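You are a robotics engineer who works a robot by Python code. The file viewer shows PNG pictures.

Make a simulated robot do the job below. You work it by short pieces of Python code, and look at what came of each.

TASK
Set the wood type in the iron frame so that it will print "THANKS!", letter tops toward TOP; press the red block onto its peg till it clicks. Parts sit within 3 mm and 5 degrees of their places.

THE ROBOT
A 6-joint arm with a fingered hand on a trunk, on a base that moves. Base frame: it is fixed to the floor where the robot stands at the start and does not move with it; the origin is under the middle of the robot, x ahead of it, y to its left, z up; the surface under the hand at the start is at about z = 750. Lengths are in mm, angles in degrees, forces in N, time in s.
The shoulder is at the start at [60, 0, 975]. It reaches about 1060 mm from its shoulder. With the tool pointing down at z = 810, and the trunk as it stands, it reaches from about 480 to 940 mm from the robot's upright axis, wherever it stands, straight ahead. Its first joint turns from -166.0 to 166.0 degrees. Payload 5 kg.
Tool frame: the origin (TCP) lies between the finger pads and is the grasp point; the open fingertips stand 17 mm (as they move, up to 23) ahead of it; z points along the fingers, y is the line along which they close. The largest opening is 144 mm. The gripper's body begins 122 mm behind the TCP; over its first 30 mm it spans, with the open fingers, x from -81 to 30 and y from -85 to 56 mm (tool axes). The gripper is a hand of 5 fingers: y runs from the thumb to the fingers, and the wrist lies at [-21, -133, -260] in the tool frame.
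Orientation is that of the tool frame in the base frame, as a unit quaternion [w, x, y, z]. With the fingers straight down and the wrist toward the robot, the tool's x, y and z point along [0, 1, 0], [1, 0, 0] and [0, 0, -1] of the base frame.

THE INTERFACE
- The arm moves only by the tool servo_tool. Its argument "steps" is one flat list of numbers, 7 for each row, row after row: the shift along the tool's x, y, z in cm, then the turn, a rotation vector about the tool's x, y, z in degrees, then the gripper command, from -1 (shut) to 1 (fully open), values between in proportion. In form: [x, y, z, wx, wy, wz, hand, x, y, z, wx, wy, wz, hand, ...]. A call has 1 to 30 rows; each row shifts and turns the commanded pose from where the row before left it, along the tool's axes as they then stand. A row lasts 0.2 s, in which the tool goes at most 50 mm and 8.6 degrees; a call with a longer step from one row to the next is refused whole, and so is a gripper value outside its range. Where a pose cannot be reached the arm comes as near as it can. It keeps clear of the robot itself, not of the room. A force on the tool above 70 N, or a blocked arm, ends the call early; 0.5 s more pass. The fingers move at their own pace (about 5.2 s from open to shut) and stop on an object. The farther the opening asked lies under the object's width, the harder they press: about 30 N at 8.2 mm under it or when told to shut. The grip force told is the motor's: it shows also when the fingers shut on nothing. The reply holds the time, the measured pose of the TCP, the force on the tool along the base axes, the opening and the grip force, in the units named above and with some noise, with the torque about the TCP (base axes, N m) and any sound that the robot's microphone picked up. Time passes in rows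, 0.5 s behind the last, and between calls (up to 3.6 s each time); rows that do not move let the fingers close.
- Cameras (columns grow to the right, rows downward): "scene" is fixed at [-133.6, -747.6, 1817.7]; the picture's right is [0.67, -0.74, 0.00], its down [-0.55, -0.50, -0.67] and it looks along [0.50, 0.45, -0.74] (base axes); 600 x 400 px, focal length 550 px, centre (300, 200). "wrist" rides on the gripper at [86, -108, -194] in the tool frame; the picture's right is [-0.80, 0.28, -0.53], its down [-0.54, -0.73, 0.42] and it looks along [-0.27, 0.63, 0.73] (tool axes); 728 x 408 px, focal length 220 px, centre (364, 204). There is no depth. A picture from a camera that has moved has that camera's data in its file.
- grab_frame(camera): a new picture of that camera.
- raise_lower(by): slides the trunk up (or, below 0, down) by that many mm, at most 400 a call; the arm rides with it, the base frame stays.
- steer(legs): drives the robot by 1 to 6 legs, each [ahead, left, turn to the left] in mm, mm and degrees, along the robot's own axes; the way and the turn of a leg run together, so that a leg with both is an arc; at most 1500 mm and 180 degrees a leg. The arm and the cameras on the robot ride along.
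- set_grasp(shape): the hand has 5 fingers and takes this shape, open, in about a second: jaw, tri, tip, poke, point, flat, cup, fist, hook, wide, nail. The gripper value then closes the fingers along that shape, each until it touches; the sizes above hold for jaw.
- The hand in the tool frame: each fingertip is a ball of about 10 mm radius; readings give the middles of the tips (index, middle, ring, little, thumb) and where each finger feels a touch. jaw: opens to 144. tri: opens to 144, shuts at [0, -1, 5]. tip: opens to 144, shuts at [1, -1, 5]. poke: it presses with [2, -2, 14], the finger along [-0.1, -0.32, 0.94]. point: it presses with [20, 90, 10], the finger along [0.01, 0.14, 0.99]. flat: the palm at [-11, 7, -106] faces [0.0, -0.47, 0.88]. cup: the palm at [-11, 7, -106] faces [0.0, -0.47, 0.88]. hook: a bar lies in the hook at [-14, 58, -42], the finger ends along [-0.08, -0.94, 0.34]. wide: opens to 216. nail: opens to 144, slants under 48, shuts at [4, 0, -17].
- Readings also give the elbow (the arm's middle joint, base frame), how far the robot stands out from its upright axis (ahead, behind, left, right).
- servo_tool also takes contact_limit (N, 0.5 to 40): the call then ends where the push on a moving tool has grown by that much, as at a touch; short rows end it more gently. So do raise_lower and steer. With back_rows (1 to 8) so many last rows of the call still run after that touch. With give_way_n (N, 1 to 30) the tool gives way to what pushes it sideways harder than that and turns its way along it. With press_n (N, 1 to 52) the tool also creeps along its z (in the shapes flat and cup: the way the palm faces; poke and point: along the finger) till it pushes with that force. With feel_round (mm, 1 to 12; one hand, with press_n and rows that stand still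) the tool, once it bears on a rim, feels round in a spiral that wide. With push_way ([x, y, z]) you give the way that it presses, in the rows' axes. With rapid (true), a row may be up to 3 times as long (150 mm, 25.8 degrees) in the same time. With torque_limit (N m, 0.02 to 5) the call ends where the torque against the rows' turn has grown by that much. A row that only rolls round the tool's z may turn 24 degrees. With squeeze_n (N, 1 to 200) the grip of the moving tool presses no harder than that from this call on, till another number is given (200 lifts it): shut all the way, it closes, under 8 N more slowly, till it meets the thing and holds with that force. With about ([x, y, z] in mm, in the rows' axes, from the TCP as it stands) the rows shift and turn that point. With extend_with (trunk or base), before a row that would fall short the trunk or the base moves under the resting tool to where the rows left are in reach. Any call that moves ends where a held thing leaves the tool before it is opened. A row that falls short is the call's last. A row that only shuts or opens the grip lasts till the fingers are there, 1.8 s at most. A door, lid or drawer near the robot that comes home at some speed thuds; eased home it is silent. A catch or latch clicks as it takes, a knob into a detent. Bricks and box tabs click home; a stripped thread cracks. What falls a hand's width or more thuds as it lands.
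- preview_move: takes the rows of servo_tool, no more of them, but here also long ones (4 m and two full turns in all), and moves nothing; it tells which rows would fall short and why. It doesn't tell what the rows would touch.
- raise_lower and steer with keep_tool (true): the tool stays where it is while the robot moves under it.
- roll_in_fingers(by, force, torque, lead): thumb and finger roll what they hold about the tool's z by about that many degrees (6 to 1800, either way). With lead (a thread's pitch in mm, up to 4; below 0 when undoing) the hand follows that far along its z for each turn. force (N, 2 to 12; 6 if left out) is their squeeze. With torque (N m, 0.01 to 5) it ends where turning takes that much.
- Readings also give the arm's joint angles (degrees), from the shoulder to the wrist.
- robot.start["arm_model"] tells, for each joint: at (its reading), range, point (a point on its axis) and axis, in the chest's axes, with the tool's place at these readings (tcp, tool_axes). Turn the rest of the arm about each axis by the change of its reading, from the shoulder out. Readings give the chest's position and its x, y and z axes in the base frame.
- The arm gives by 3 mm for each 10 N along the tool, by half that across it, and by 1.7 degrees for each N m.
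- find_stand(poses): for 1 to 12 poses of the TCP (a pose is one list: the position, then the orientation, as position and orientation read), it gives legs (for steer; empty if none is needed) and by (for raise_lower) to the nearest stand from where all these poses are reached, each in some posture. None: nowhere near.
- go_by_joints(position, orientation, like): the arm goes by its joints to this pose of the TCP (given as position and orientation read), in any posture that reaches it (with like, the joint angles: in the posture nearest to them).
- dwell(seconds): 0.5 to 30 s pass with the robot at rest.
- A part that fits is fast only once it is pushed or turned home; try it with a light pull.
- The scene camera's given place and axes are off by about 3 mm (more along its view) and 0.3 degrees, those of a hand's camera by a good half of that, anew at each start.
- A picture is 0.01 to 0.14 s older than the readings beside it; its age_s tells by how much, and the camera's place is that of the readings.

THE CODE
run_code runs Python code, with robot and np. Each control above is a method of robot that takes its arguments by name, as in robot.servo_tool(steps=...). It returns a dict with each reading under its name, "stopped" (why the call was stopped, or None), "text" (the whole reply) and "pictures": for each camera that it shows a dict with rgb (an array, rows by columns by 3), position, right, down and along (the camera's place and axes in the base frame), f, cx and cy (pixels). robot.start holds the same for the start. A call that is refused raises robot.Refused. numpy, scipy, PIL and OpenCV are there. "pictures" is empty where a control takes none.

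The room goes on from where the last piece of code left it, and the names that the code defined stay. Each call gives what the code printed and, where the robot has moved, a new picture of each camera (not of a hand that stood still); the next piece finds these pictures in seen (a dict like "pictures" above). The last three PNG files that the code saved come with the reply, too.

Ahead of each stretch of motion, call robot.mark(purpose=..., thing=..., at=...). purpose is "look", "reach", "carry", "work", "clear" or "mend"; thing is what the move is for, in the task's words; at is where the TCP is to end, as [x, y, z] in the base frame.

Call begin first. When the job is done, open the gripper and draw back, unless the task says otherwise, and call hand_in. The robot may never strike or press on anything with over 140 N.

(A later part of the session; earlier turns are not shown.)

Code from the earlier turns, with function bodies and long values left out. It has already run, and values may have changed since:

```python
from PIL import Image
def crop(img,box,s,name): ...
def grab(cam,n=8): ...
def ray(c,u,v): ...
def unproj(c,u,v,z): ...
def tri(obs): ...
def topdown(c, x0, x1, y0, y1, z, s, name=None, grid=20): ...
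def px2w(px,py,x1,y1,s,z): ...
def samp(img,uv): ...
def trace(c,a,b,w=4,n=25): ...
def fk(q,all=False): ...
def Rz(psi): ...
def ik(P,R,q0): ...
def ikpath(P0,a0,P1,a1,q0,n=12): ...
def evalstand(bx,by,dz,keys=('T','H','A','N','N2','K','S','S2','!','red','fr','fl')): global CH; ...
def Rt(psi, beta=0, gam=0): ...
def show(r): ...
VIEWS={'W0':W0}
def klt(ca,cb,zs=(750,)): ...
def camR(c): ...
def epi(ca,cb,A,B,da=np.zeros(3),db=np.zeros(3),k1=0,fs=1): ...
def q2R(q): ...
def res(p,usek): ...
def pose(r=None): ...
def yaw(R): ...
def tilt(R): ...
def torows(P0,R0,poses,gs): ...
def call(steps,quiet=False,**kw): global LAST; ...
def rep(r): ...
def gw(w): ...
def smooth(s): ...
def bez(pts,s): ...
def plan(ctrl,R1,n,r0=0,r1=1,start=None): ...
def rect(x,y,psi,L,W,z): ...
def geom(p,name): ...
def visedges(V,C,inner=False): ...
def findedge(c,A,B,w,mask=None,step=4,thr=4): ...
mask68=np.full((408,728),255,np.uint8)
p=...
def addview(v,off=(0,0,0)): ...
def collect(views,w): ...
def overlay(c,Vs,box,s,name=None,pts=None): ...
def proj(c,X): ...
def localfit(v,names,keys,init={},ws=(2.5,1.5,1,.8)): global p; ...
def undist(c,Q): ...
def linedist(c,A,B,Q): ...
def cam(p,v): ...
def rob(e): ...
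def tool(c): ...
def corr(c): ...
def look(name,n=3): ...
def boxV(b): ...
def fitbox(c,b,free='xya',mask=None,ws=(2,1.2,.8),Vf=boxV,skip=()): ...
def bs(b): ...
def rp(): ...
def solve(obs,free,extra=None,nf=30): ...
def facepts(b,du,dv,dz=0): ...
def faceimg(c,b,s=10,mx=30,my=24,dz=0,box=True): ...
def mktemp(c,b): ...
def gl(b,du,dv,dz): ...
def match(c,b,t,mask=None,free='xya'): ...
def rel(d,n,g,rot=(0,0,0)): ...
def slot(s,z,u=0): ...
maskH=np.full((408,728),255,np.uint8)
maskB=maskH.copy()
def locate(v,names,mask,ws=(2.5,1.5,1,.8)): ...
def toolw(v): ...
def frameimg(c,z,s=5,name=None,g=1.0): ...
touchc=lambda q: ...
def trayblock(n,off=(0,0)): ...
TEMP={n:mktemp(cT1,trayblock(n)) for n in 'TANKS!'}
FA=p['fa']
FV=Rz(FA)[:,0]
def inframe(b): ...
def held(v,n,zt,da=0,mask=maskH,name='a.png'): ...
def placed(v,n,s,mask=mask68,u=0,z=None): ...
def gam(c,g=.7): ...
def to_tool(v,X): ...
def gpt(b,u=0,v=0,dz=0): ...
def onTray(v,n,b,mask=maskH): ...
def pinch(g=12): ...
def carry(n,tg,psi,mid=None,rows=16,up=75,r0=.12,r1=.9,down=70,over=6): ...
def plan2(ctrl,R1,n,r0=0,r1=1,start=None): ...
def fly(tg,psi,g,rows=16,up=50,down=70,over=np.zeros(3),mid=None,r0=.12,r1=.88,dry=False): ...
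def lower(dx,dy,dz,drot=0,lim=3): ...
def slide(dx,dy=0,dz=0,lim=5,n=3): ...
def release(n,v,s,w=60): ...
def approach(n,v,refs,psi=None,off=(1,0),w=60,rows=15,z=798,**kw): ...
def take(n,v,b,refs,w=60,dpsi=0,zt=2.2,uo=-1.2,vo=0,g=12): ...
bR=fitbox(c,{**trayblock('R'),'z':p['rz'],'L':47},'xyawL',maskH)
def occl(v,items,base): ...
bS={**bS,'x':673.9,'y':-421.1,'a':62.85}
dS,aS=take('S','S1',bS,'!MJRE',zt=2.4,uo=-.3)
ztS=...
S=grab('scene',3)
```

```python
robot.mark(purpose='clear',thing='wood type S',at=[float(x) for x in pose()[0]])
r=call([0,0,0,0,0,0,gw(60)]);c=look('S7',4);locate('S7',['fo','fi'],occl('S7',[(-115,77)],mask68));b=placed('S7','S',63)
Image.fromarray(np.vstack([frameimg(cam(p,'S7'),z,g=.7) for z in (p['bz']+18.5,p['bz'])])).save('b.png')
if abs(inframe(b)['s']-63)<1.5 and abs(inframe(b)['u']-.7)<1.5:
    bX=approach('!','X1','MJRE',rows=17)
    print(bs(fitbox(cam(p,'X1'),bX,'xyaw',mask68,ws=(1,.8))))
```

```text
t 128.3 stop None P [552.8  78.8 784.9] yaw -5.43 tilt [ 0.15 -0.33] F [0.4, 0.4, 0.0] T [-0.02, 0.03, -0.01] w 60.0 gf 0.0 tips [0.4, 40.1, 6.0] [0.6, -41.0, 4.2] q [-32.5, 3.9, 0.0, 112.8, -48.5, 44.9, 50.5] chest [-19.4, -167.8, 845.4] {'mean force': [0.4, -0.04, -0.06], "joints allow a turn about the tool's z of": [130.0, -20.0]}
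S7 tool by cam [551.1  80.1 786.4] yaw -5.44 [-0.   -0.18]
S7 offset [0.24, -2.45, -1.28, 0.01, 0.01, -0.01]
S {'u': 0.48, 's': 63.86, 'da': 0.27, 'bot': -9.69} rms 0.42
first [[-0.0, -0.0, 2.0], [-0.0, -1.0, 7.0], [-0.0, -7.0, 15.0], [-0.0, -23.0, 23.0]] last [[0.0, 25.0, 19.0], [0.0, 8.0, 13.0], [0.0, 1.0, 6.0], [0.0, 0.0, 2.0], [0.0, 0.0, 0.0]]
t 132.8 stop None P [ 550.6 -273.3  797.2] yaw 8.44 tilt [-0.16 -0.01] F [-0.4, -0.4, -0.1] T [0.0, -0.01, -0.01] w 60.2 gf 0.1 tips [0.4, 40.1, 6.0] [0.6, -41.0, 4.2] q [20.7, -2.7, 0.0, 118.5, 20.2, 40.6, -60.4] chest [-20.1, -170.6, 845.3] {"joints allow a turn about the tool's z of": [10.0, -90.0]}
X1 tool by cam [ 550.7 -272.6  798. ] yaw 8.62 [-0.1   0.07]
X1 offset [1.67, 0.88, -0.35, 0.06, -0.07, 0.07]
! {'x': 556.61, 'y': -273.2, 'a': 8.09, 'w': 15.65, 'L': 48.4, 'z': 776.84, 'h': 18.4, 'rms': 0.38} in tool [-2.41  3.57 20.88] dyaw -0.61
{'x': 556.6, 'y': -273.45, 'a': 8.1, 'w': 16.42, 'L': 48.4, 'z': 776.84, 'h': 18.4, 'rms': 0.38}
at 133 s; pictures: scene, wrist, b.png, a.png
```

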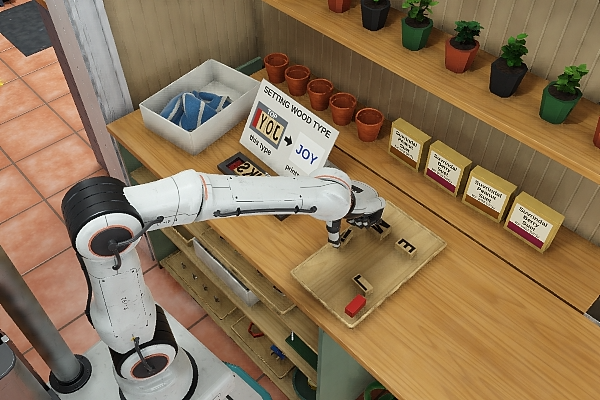

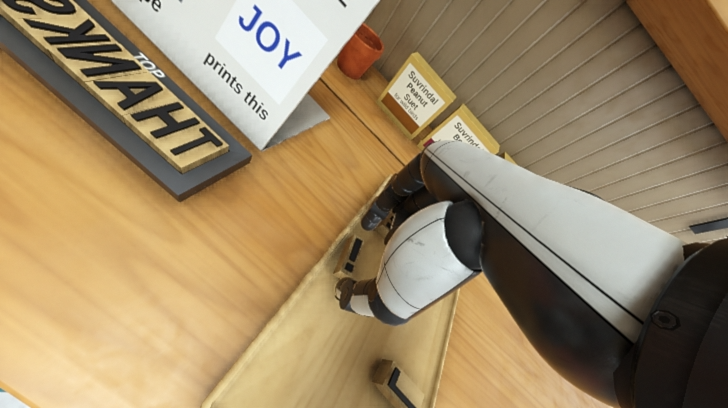

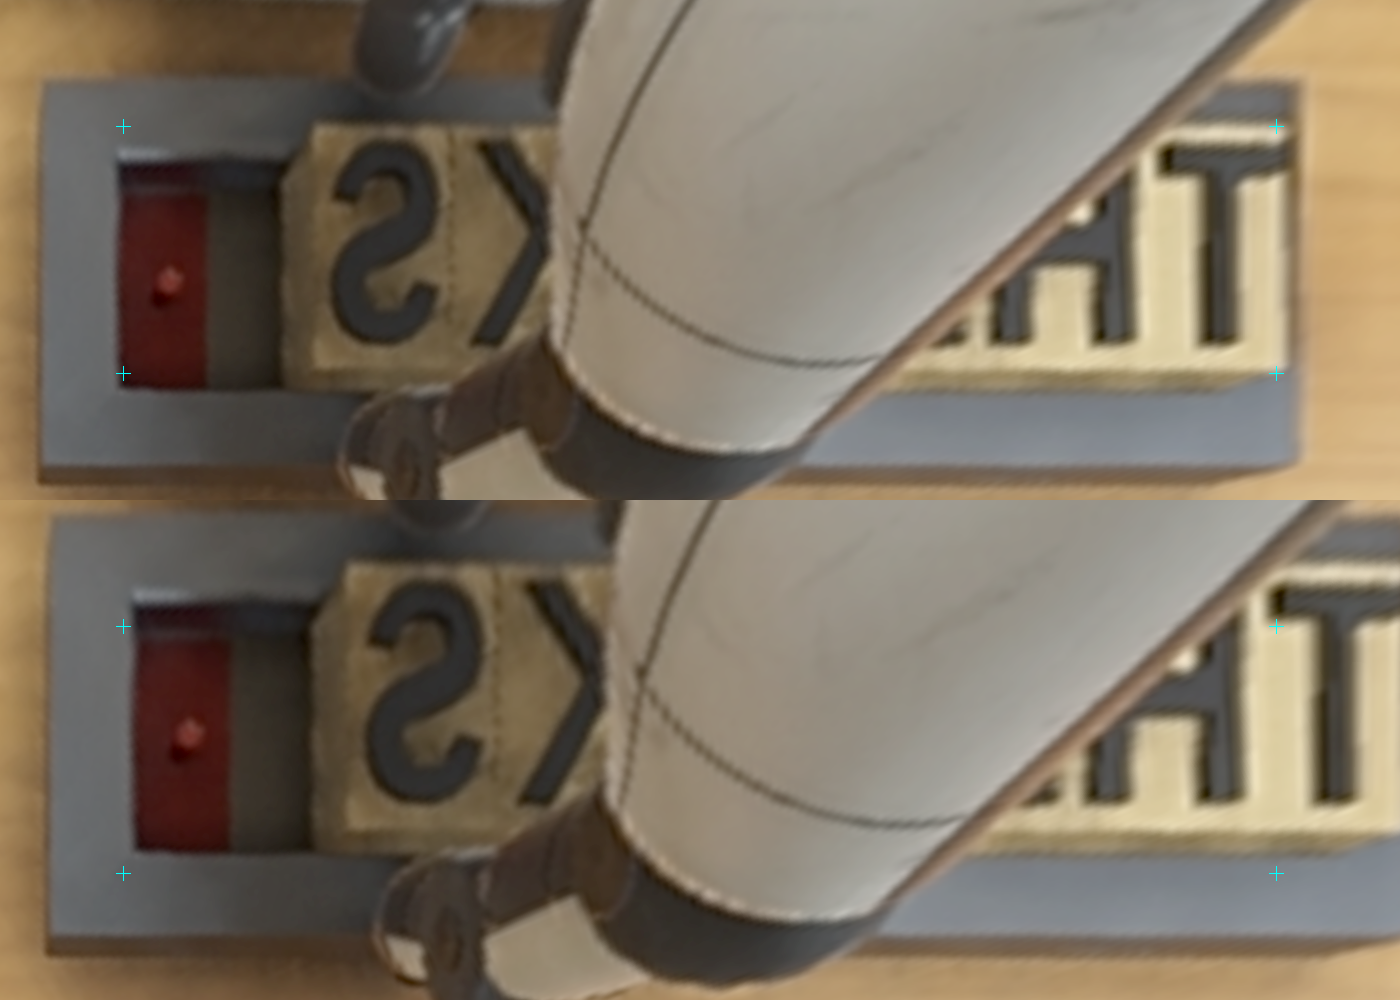

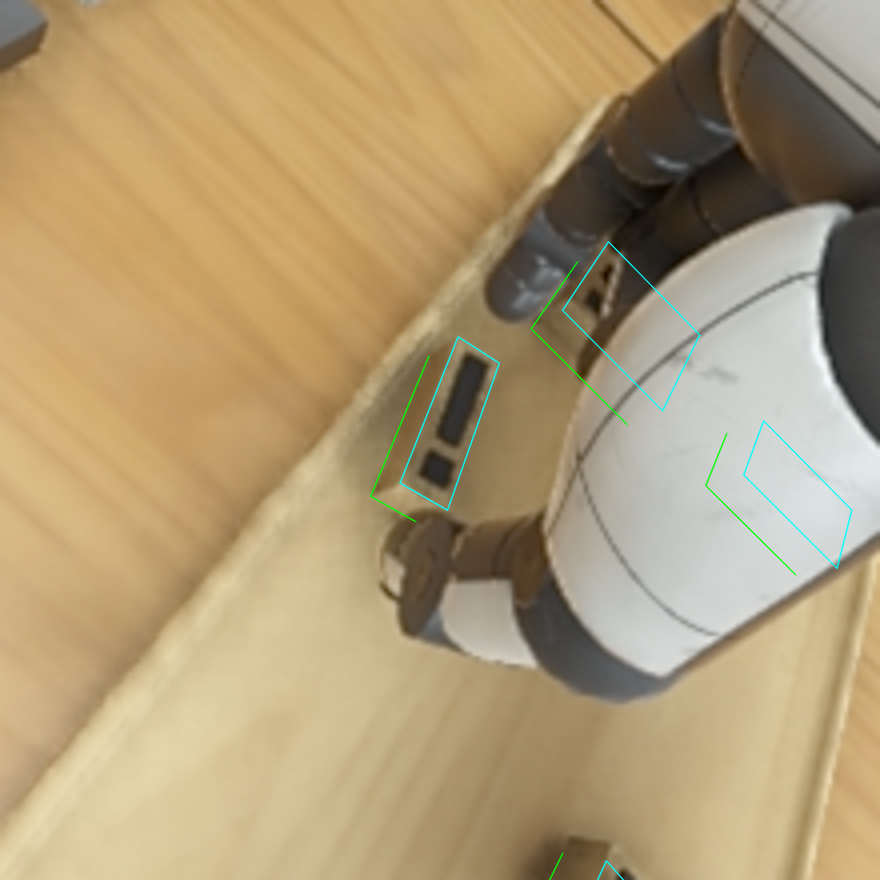

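```python
locate('X1',['fo','J'],occl('X1',[(-115,77)],mask68),(3,2,1.5,1,.8));bX=onTray('X1','!',trayblock('!'),mask68);b2=fitbox(cam(p,'X1'),bX,'xyaw',mask68,ws=(1,.8));print(bs(b2))
bX={**bX,'x':(bX['x']+b2['x'])/2,'y':(bX['y']+b2['y'])/2,'a':8.5};TEMP['!']=mktemp(cam(p,'X1'),bX)
dX,aX=take('!','X1',bX,['fo','J'],zt=2.2,uo=-.5);print(dX,aX)
ztX=(VIEWS['X1b']['read']['position'][2]+VIEWS['X1c']['read']['position'][2]+tool(VIEWS['X1b'])[0][2]+tool(VIEWS['X1c'])[0][2])/4-p['z1'];print(ztX)
robot.mark(purpose='carry',thing='wood type !',at=[float(x) for x in slot(85-dX[0],785,1.2-dX[1])])
r=fly(slot(91-dX[0],794,1.8-dX[1]),FA,-1,rows=18,over=FV*8)
c=look('X4',3);locate('X4',['fo','fi'],occl('X4',[(-115,77)],maskB));b=held('X4','!',(ztX+dX[2])/2)
```

```text
X1 offset [0.05, -1.09, -2.73, 0.15, -0.06, 0.04]
! {'x': 553.54, 'y': -274.08, 'a': 7.98, 'w': 15.65, 'L': 48.4, 'z': 776.84, 'h': 18.4, 'rms': 0.37} in tool [-1.39  2.33 18.37] dyaw -0.67
{'x': 553.65, 'y': -273.85, 'a': 7.1, 'w': 15.57, 'L': 48.4, 'z': 776.84, 'h': 18.4, 'rms': 0.37}
t 134.4 stop None P [ 553.7 -274.   781.7] yaw 8.44 tilt [-0.25  0.06] F [0.6, 0.2, 0.1] T [-0.01, 0.01, 0.0] w 60.2 gf 0.0 tips [0.4, 40.1, 6.0] [0.6, -41.0, 4.2] q [20.6, -1.4, 0.0, 119.3, 22.4, 38.4, -61.7] chest [-20.1, -170.6, 845.3] {"joints allow a turn about the tool's z of": [10.0, -100.0]}
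X1b tool by cam [ 552.7 -273.2  781.7] yaw 8.46 [-0.23  0.11]
X1b offset [-0.06, -1.0, -1.61, 0.17, -0.1, 0.19]
! {'x': 553.62, 'y': -273.92, 'a': 8.99, 'w': 15.65, 'L': 48.4, 'z': 776.84, 'h': 18.4, 'rms': 0.26} in tool [-0.79  0.31  3.24] dyaw 0.34
t 136.1 stop None P [ 552.3 -273.5  780.8] yaw 8.44 tilt [-0.16 -0.01] F [0.5, -0.5, 0.5] T [-0.02, 0.0, 0.01] w 43.4 gf 11.6 tips [1.0, 30.7, 5.7] [0.4, -32.8, 3.9] q [20.6, -1.5, 0.0, 119.5, 22.4, 38.4, -61.7] chest [-20.1, -170.6, 845.4] {'mean force': [0.04, 0.05, 0.51], 'touch': [[0.6, 23.4, 5.9], None, None, None, [-0.2, -24.1, 5.4]], "joints allow a turn about the tool's z of": [10.0, -100.0]}
X1c tool by cam [ 552.4 -272.3  782.8] yaw 8.56 [-0.1  0.1]
X1c offset [0.05, -1.16, -2.99, 0.13, -0.06, 0.09]
! {'x': 552.87, 'y': -273.84, 'a': 8.64, 'w': 15.65, 'L': 48.4, 'z': 776.84, 'h': 18.4, 'rms': 0.45} in tool [-1.06 -0.    2.91] dyaw -0.00
[-1.05896693 -0.00034753  2.90567676] -0.0015432886253599065
4.9005675328039615
first [[0.0, 0.0, 2.0], [0.0, 1.0, 9.0], [0.0, 5.0, 19.0], [0.0, 18.0, 30.0]] last [[-0.0, -18.0, 27.0], [0.0, -4.0, 17.0], [0.0, 0.0, 8.0], [0.0, 0.0, 2.0], [0.0, 0.0, 0.0]]
t 140.7 stop None P [556.9 108.6 796.5] yaw -4.62 tilt [0.09 0.24] F [-0.3, 0.5, -0.4] T [0.0, 0.0, 0.03] w 42.9 gf 12.6 tips [1.0, 30.7, 5.7] [0.4, -32.8, 3.9] q [-34.7, 6.0, 0.0, 108.8, -48.0, 47.3, 49.6] chest [-20.6, -168.1, 845.7] {'touch': [[1.1, 24.5, 6.1], None, None, None, [0.1, -23.6, 6.1]], "joints allow a turn about the tool's z of": [110.0, -20.0]}
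X4 tool by cam [557.1 108.2 795.8] yaw -4.57 [0.13 0.24]
X4 offset [-1.18, -0.46, -0.08, -0.11, 0.1, -0.03]
glyph {'u': np.float64(0.95), 's': np.float64(90.79), 'da': np.float64(4.19), 'bot': np.float64(4.5)} rms 0.76 in tool [-0.55  0.18  3.9 ] tool [555.49 107.28 795.76]
edges {'u': np.float64(0.52), 's': np.float64(90.67), 'da': np.float64(5.66), 'bot': np.float64(4.5)}
at 141 s; pictures: scene, wrist, a.png
```

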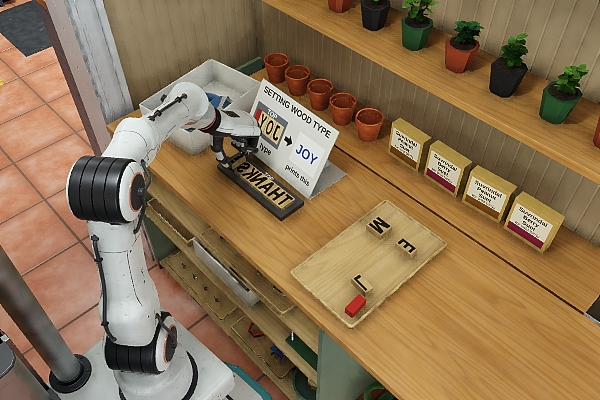

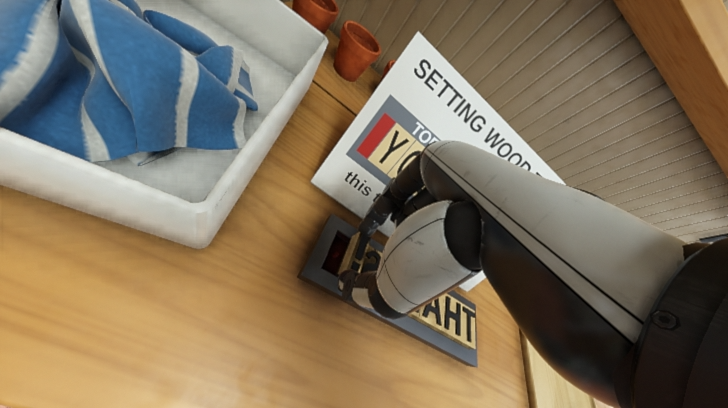

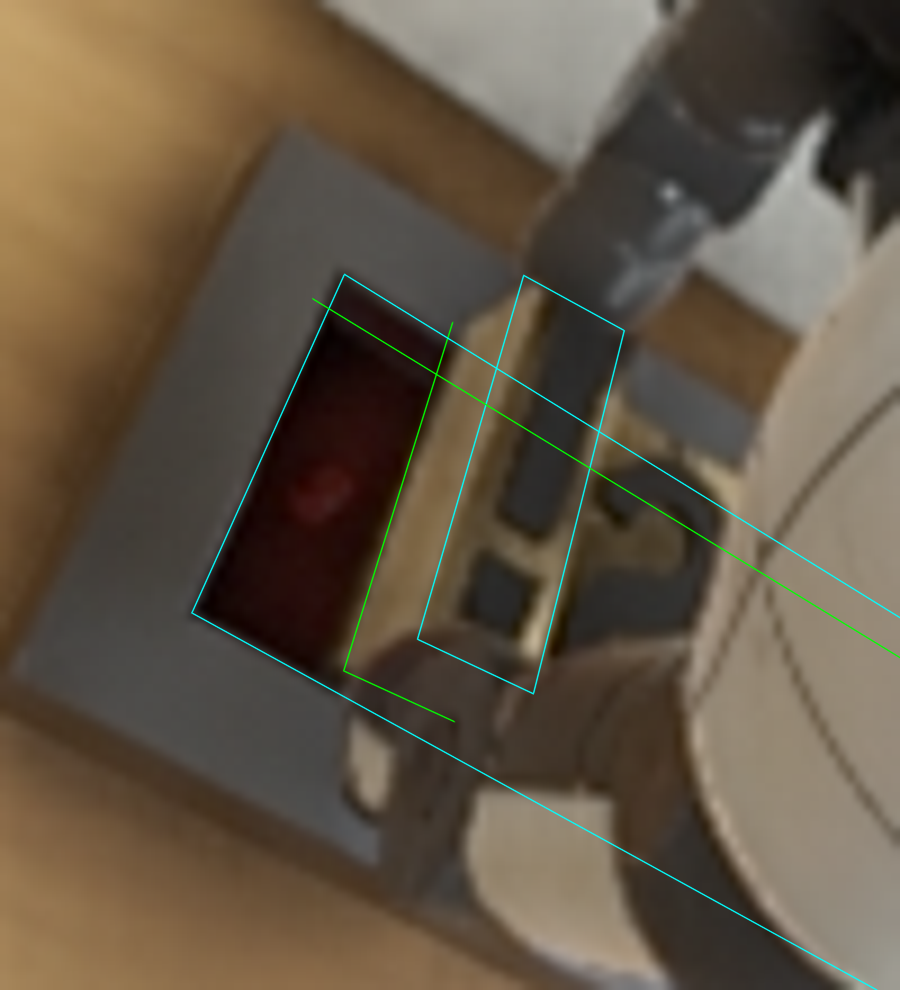

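```python
def fixedheld(v,d,da,w,L=48.4,h=18.4):
    P,R=toolw(v);X=P+R@d;return dict(x=X[0],y=X[1],z=X[2],a=yaw(R)+da,L=L,w=w,h=h)
dX4=np.array([-1.5,.6,4.]);ims=[]
for v in ['X1c','X4']:
    b=fixedheld(v,dX4,0,15.4);ims.append(overlay(gam(cam(p,v),.6),[(boxV(b),False)],(320,210,395,295),10))
Image.fromarray(np.hstack(ims)).save('a.png');print(inframe(b),inframe(fitbox(cam(p,'X4'),b,'xya',maskH,ws=(1,.8))))
```

```text
{'u': np.float64(1.37), 's': np.float64(89.84), 'da': np.float64(0.18), 'bot': np.float64(4.4)} {'u': np.float64(1.37), 's': np.float64(89.54), 'da': np.float64(-0.31), 'bot': np.float64(4.4)}
at 141 s; pictures: a.png
```

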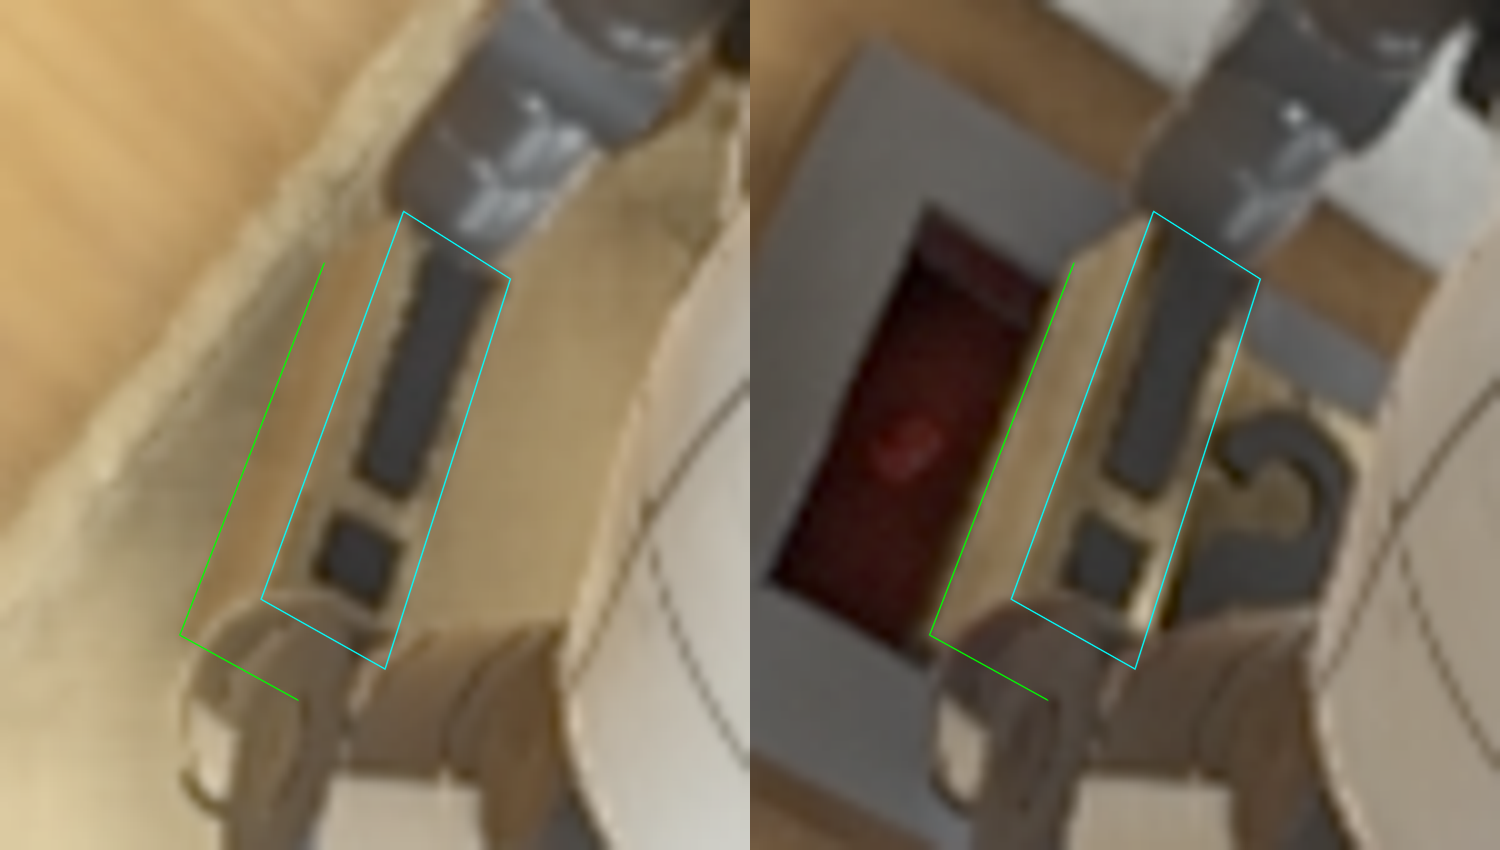

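```python
def heldX(v,name):
    c=look(v,3);locate(v,['fo','fi'],occl(v,[(-115,77)],maskB));b=fixedheld(v,dX4,0,15.4);b2=fitbox(cam(p,v),b,'xya',maskH,ws=(1,.8));print(inframe(b),inframe(b2))
    overlay(gam(cam(p,v),.6),[(boxV(b),False),(geom(p,'fi'),True)],(310,210,395,295),10,name);return b
r=lower(-1.5,-.2,10.2,0,lim=5);b=heldX('X5','a.png')
if not r['stopped'] and inframe(b)['bot']<-3.5:
    d=83.6-inframe(b)['s'];r=call([d/50,0,0,0,0,0,-1]*5+[0,0,0,0,0,0,-1]*2,contact_limit=2.5);b=heldX('X6','b.png')
```

```text
t 142.5 stop None P [556.8 107.1 786.8] yaw -4.62 tilt [0.08 0.08] F [-1.1, 1.2, 0.4] T [0.04, 0.03, 0.0] w 42.8 gf 11.9 tips [1.0, 30.7, 5.7] [0.4, -32.8, 3.9] q [-34.7, 6.5, 0.0, 109.5, -48.6, 46.1, 51.0] chest [-20.6, -168.1, 845.6] {'touch': [[0.8, 23.2, 6.3], None, None, None, [0.0, -23.4, 6.2]], "joints allow a turn about the tool's z of": [120.0, -20.0]}
X5 tool by cam [555.8 107.8 787.9] yaw -4.64 [-0.03  0.16]
X5 offset [0.06, -1.46, -0.9, -0.01, 0.05, 0.03]
{'u': np.float64(1.66), 's': np.float64(88.88), 'da': np.float64(0.16), 'bot': np.float64(-4.46)} {'u': np.float64(1.65), 's': np.float64(88.78), 'da': np.float64(-0.58), 'bot': np.float64(-4.46)}
t 144.0 stop None P [557.  101.3 785.6] yaw -4.62 tilt [0.09 0.24] F [0.4, 0.9, 0.0] T [0.01, 0.01, -0.04] w 42.6 gf 11.9 tips [1.0, 30.7, 5.7] [0.4, -32.8, 3.9] q [-34.1, 6.0, 0.0, 110.2, -48.3, 45.5, 50.7] chest [-20.6, -168.1, 845.6] {'mean force': [-0.59, 0.62, -0.36], 'touch': [[0.9, 23.4, 6.3], None, None, None, [0.0, -25.3, 6.2]], "joints allow a turn about the tool's z of": [120.0, -20.0]}
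X6 tool by cam [556.7 101.6 786.2] yaw -4.65 [0.01 0.18]
X6 offset [-0.93, -0.99, -0.58, -0.02, 0.05, -0.03]
{'u': np.float64(2.02), 's': np.float64(83.11), 'da': np.float64(0.1), 'bot': np.float64(-5.78)} {'u': np.float64(2.02), 's': np.float64(82.93), 'da': np.float64(-0.47), 'bot': np.float64(-5.78)}
at 144 s; pictures: scene, wrist, a.png, b.png
```

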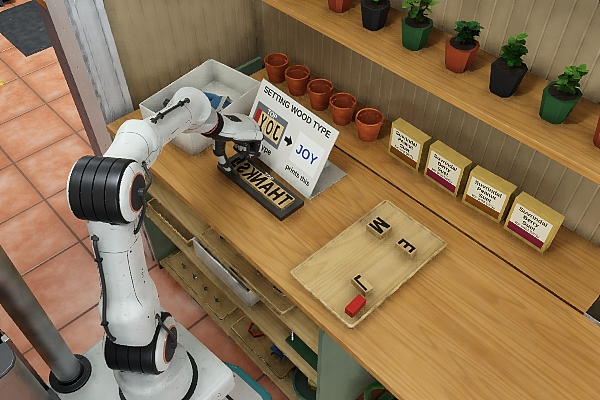

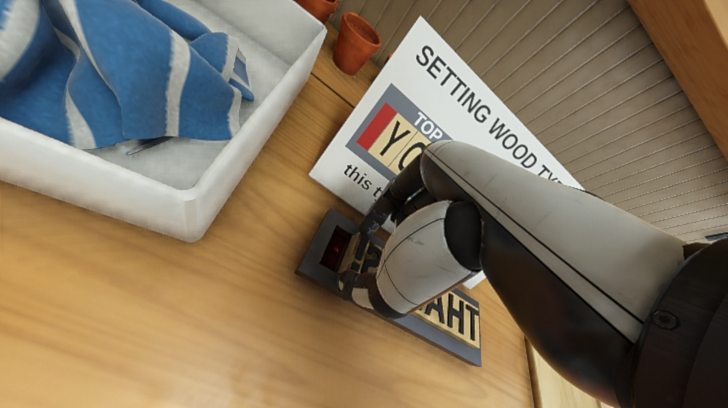

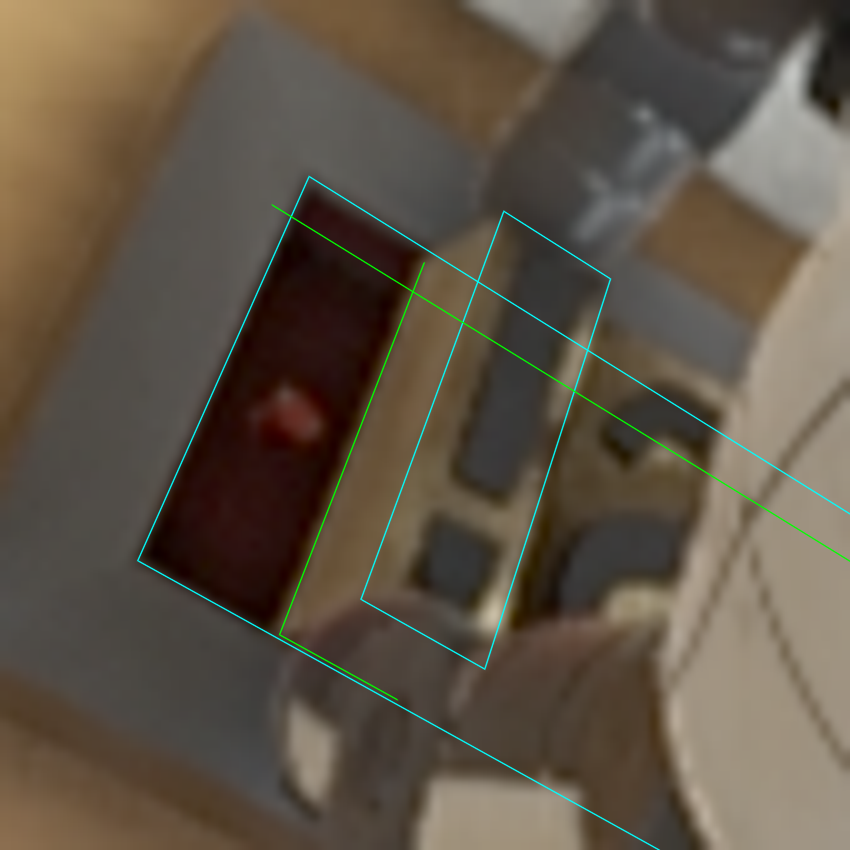

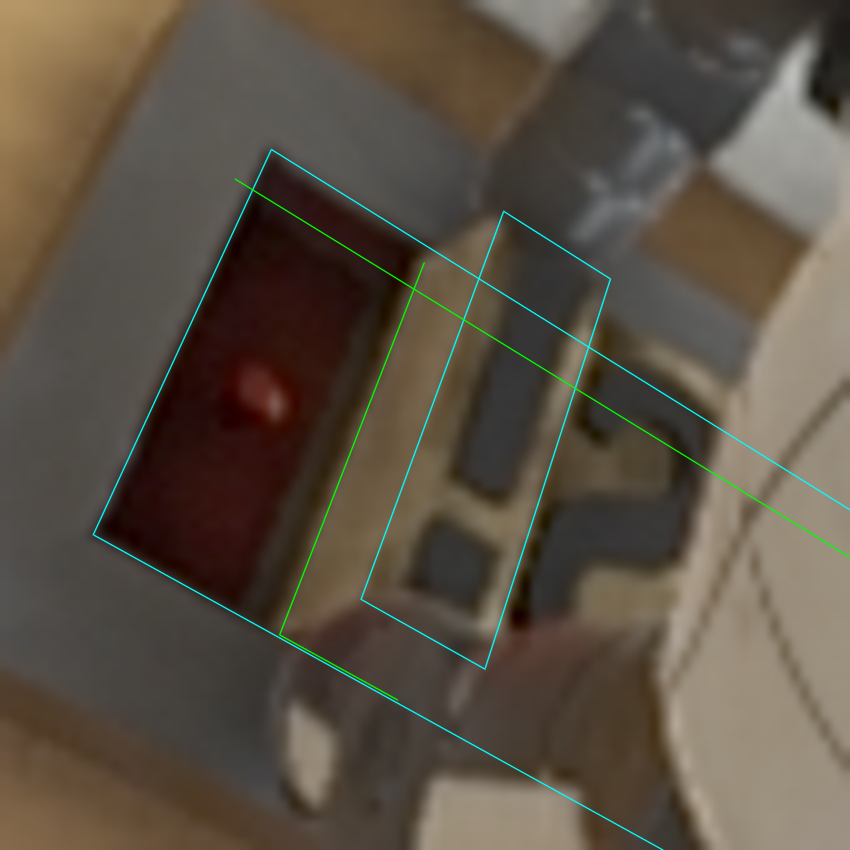

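```python
robot.mark(purpose='clear',thing='wood type !',at=[float(x) for x in pose()[0]])
r=call([0,0,0,0,0,0,gw(60)]);c=look('X7',5);locate('X7',['fo','fi'],occl('X7',[(-115,92)],mask68));b=placed('X7','!',84.5)
Image.fromarray(np.vstack([frameimg(cam(p,'X7'),z,g=.55) for z in (p['bz']+18.5,p['bz'])])).save('b.png')
crop(gam(c,.55)['rgb'],(300,210,395,295),10,'a.png')
S=grab('scene',3);crop(gam(S)['rgb'],(210,145,315,230),10,'c.png')
```

```text
t 145.5 stop None P [557.  101.3 785.6] yaw -4.62 tilt [0.09 0.24] F [0.9, -0.1, 0.1] T [0.03, 0.0, -0.01] w 59.3 gf 0.1 tips [0.0, 39.7, 5.8] [-0.6, -42.7, 4.0] q [-34.1, 6.0, 0.0, 110.2, -48.3, 45.5, 50.8] chest [-20.6, -168.1, 845.6] {'mean force': [0.11, 0.15, -0.08], "joints allow a turn about the tool's z of": [120.0, -20.0]}
X7 tool by cam [556.8 101.7 786.2] yaw -4.64 [0.02 0.16]
X7 offset [-0.96, -0.83, -0.54, -0.03, 0.07, -0.02]
! {'u': 0.32, 's': 84.45, 'da': 2.11, 'bot': -9.69} rms 0.49
at 146 s; pictures: scene, wrist, b.png, a.png, c.png
```

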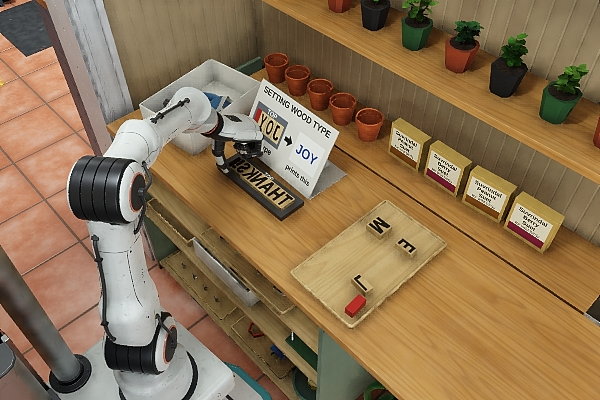

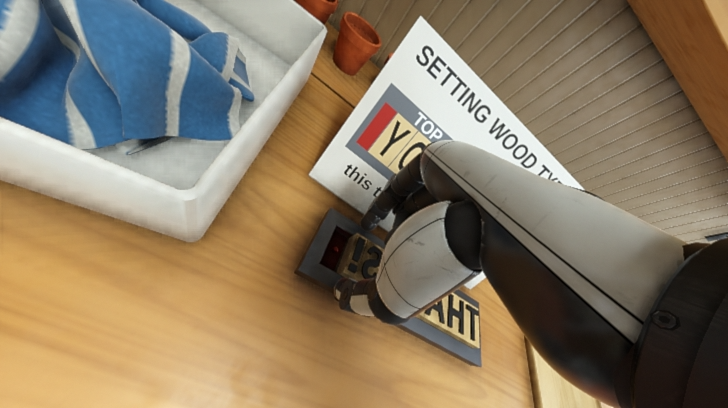

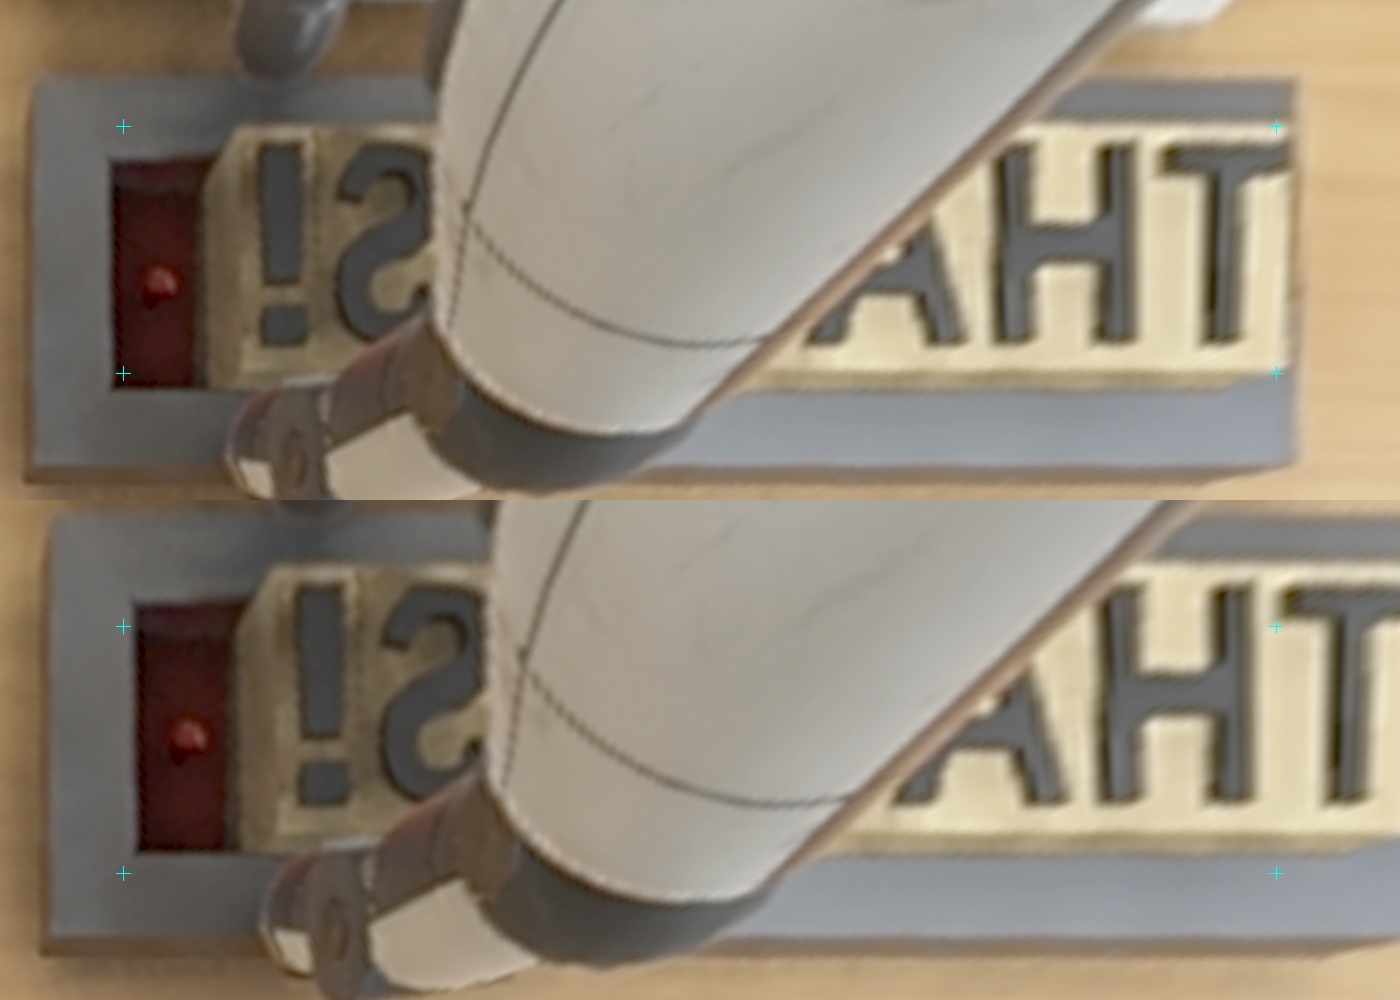

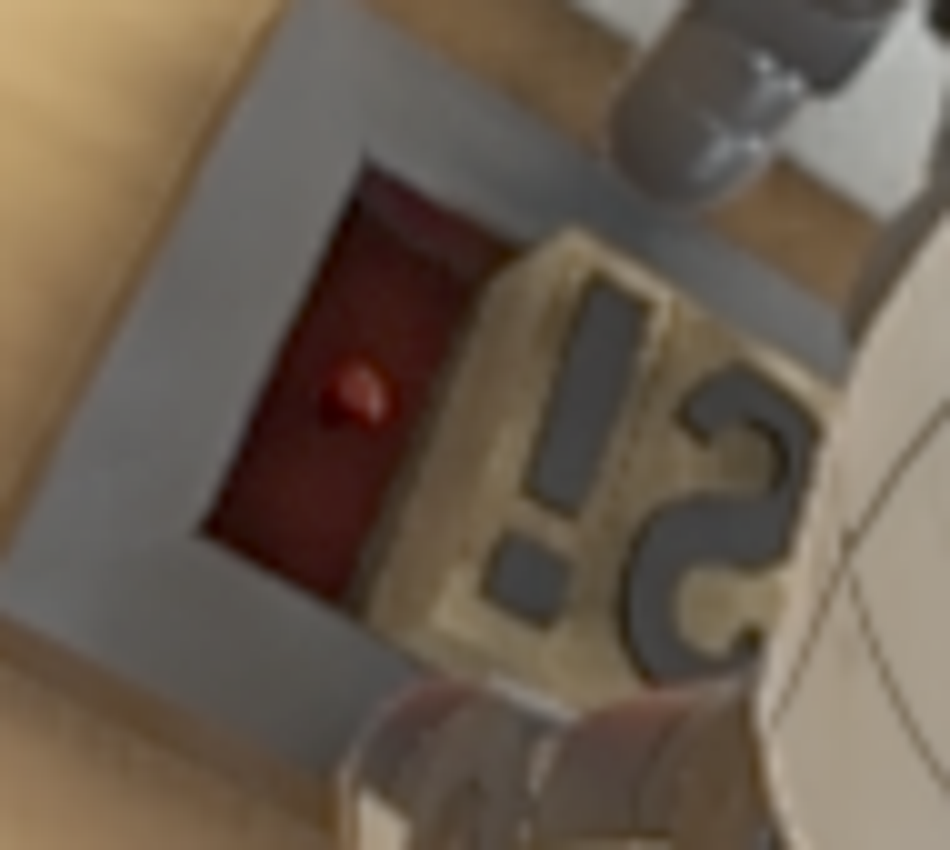

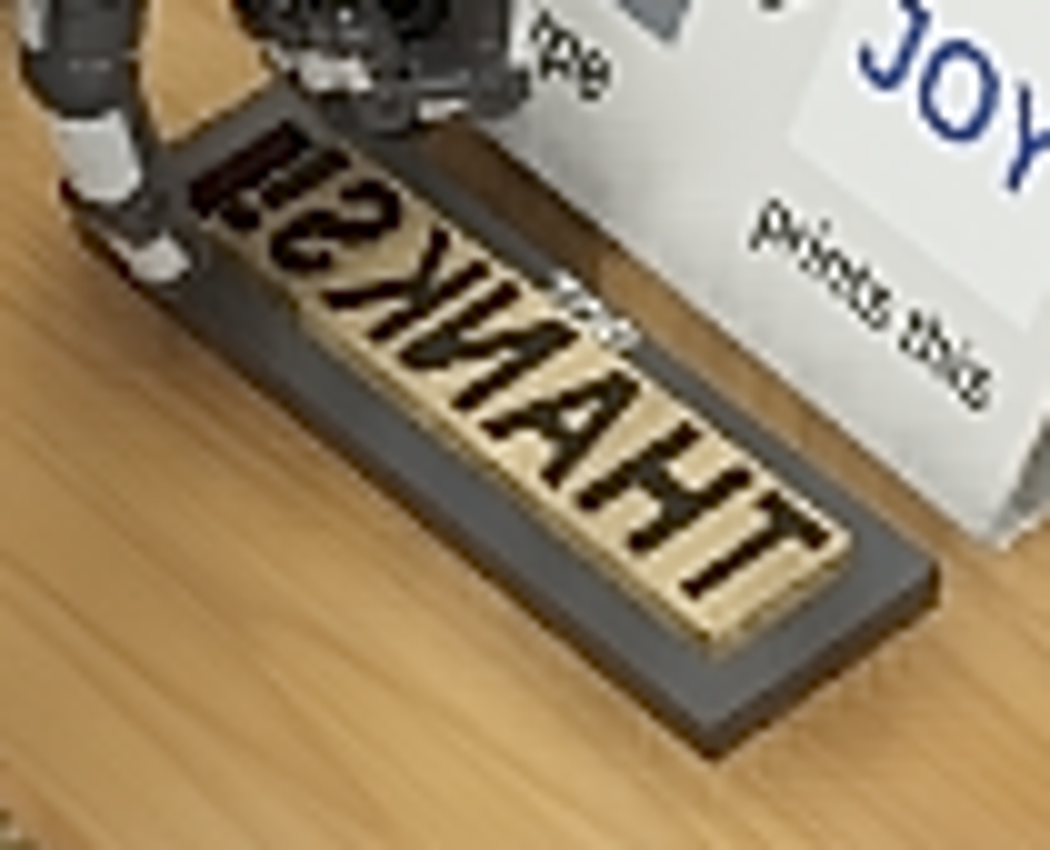

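```python
locate('K1c',list('N!MJR'),maskH,(2.5,1.5,1,.8))
a=topdown(cam(p,'K1c'),360,500,-450,-330,777.5,6,None,10);b_=topdown(cam(p,'K1c'),360,500,-450,-330,763,6,None,10)
Image.fromarray(np.hstack([a,b_])).save('a.png')
for v in ['K1','K1b','K1c']: print(bs(fitbox(cam(p,v),{**trayblock('R'),'z':p['rz'],'L':47,'w':22,'a':-1,'h':19.3},'xyawL',maskH,ws=(1.5,1,.8))))
```

```text
K1c offset [-0.05, 0.0, -0.12, 0.06, 0.29, -0.02]
{'x': 418.92, 'y': -407.86, 'a': -0.62, 'w': 21.91, 'L': 47.0, 'z': 777.61, 'h': 19.3}
{'x': 418.09, 'y': -408.62, 'a': -1.23, 'w': 21.69, 'L': 46.59, 'z': 777.61, 'h': 19.3}
{'x': 418.79, 'y': -408.61, 'a': -1.51, 'w': 21.7, 'L': 47.06, 'z': 777.61, 'h': 19.3}
at 146 s; pictures: a.png
```

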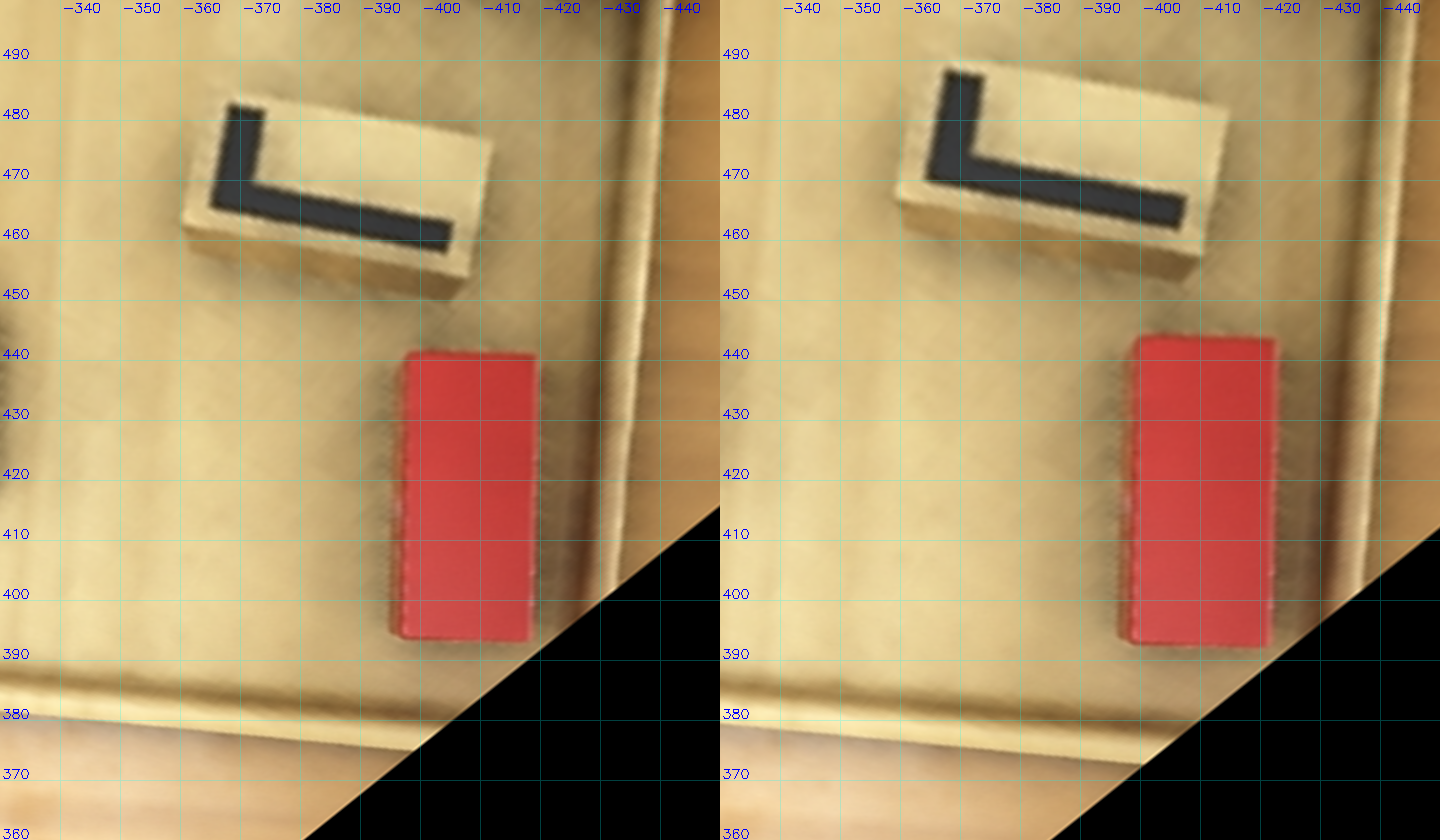

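```python
p.update(Rx=417.5,Ry=-408.3,Ra=-1.5,Rw=21.7,RL=48.2)
robot.mark(purpose='reach',thing='red block',at=[380.5,-433,781])
r=fly([380.5,-433,799],-1.5,gw(60),rows=24,up=50,down=45)
c=look('R1',3);locate('R1',list('MJRE'),mask68,(3,2,1.5,1,.8))
def redb(): return {**trayblock('R'),'z':p['rz'],'L':48.2,'h':19.3}
bR=fitbox(cam(p,'R1'),redb(),'xya',mask68);print(bs(bR),to_tool('R1',gpt(bR)))
overlay(gam(cam(p,'R1')),[(boxV(bR),False)]+[(geom(p,k),False) for k in 'MJE'],(240,120,460,340),4,'a.png');
```

```text
first [[-0.0, -0.0, 1.0], [-0.0, -0.0, 5.0], [-1.0, -2.0, 12.0], [-3.0, -9.0, 20.0]] last [[4.0, 11.0, 13.0], [1.0, 3.0, 8.0], [0.0, 0.0, 3.0], [0.0, 0.0, 1.0], [0.0, 0.0, 0.0]]
Traceback (most recent call last):
  File "code69", line 4, in <module>
    r=fly([380.5,-433,799],-1.5,gw(60),rows=24,up=50,down=45)
  File "code37", line 12, in fly
    A=np.array(st).reshape(-1,7);assert np.linalg.norm(A[:,:3],axis=1).max()<5 and np.linalg.norm(A[:,3:6],axis=1).max()<8.6 and t.startswith('every row'),(t,np.abs(A).max(0))
                                        ^^^^^^^^^^^^^^^^^^^^^^^^^^^^^^^^^^^^^^^^^^^^^^^^^^^^^^^^^^^^^^^^^^^^^^^^^^^^^^^^^^^^^^^^^^^^^^^^^^^^^^^^^^^^^^^^^^
AssertionError: ("would fall short: row 13, 14, 15, 16, 17, 18, 19, 20, 21 (row 13: the arm would meet the robot's body; short by 9.0 mm and 0.0 degrees; another posture of the arm reaches the last pose; with extend_with the robot looks for a place from which the rows are in reach)\nfingertips at the last pose, as now bent (base frame): [[418.0, -433.0, 794.0], [373.0, -444.0, 868.0], [367.0, -467.0, 880.0], [366.0, -484.0, 889.0], [336.0, -431.0, 796.0]]", array([4.30384737, 1.17044731, 0.80294348, 0.00532247, 0.01669264, 0.21330707, 0.16666667]))
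at 146 s; pictures: scene, wrist
```

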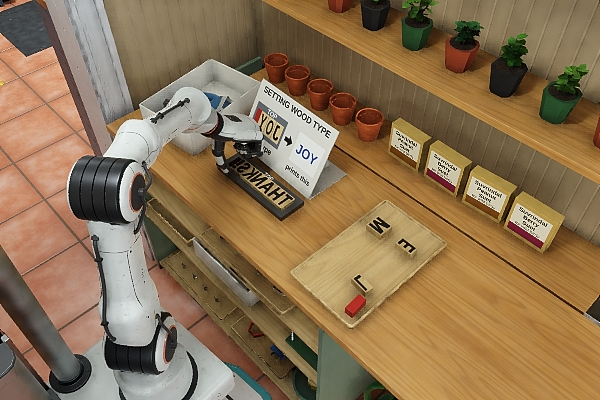

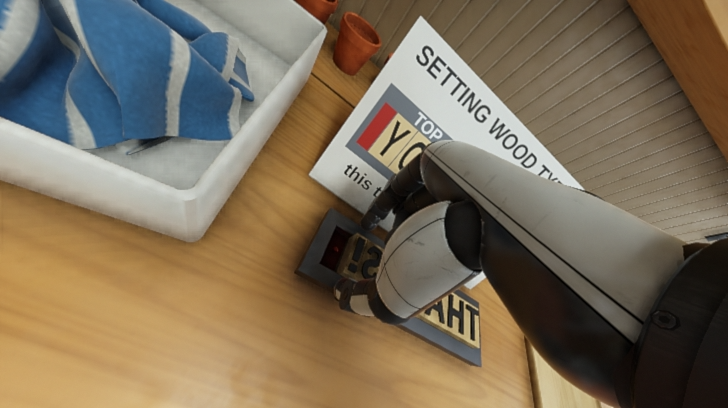

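```python
tgR=np.array([420.3,-434,799.])-Rz(20)[:,1]*39.7
robot.mark(purpose='reach',thing='red block',at=[float(tgR[0]),float(tgR[1]),781.])
r=fly(tgR,20,gw(60),rows=25,up=50,down=45,mid=[560,-300,830])
c=look('R1',3);locate('R1',list('MJRE'),mask68,(3,2,1.5,1,.8))
def redb(): return {**trayblock('R'),'z':p['rz'],'L':48.2,'h':19.3}
bR=fitbox(cam(p,'R1'),redb(),'xya',mask68);print(bs(bR),to_tool('R1',gpt(bR)))
overlay(gam(cam(p,'R1')),[(boxV(bR),False)]+[(geom(p,k),False) for k in 'MJE'],(240,120,460,340),4,'a.png');
P,R=toolw('R1');print('index at',P+R@np.array(r['fingertips'][0]))
```

```text
first [[0.0, -0.0, 1.0], [-0.0, -0.0, 6.0], [-0.0, -2.0, 13.0], [-0.0, -9.0, 21.0]] last [[6.0, 6.0, 14.0], [1.0, 1.0, 8.0], [0.0, 0.0, 4.0], [0.0, 0.0, 1.0], [0.0, 0.0, 0.0]]
t 151.5 stop None P [ 380.8 -446.5  799.2] yaw 19.79 tilt [ 0.19 -0.13] F [-0.1, 0.7, -1.0] T [-0.05, -0.01, 0.0] w 59.4 gf 0.0 tips [0.0, 39.7, 5.8] [-0.6, -42.7, 4.0] q [57.0, -3.2, 0.0, 118.7, 21.4, 72.8, -116.3] chest [-19.7, -169.0, 844.9] {"joints allow a turn about the tool's z of": [50.0, -60.0]}
R1 tool by cam [ 379.7 -445.8  798.2] yaw 19.57 [0.07 0.05]
R1 offset [1.05, -1.04, -0.9, -0.17, 0.28, 0.16]
{'x': 417.34, 'y': -408.2, 'a': -1.08, 'w': 21.7, 'L': 48.2, 'z': 777.61, 'h': 19.3} [23.95099385 48.4049477  19.00371958]
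index at [ 417.27623308 -433.65263627  790.87018243]
at 151 s; pictures: scene, wrist, a.png
```

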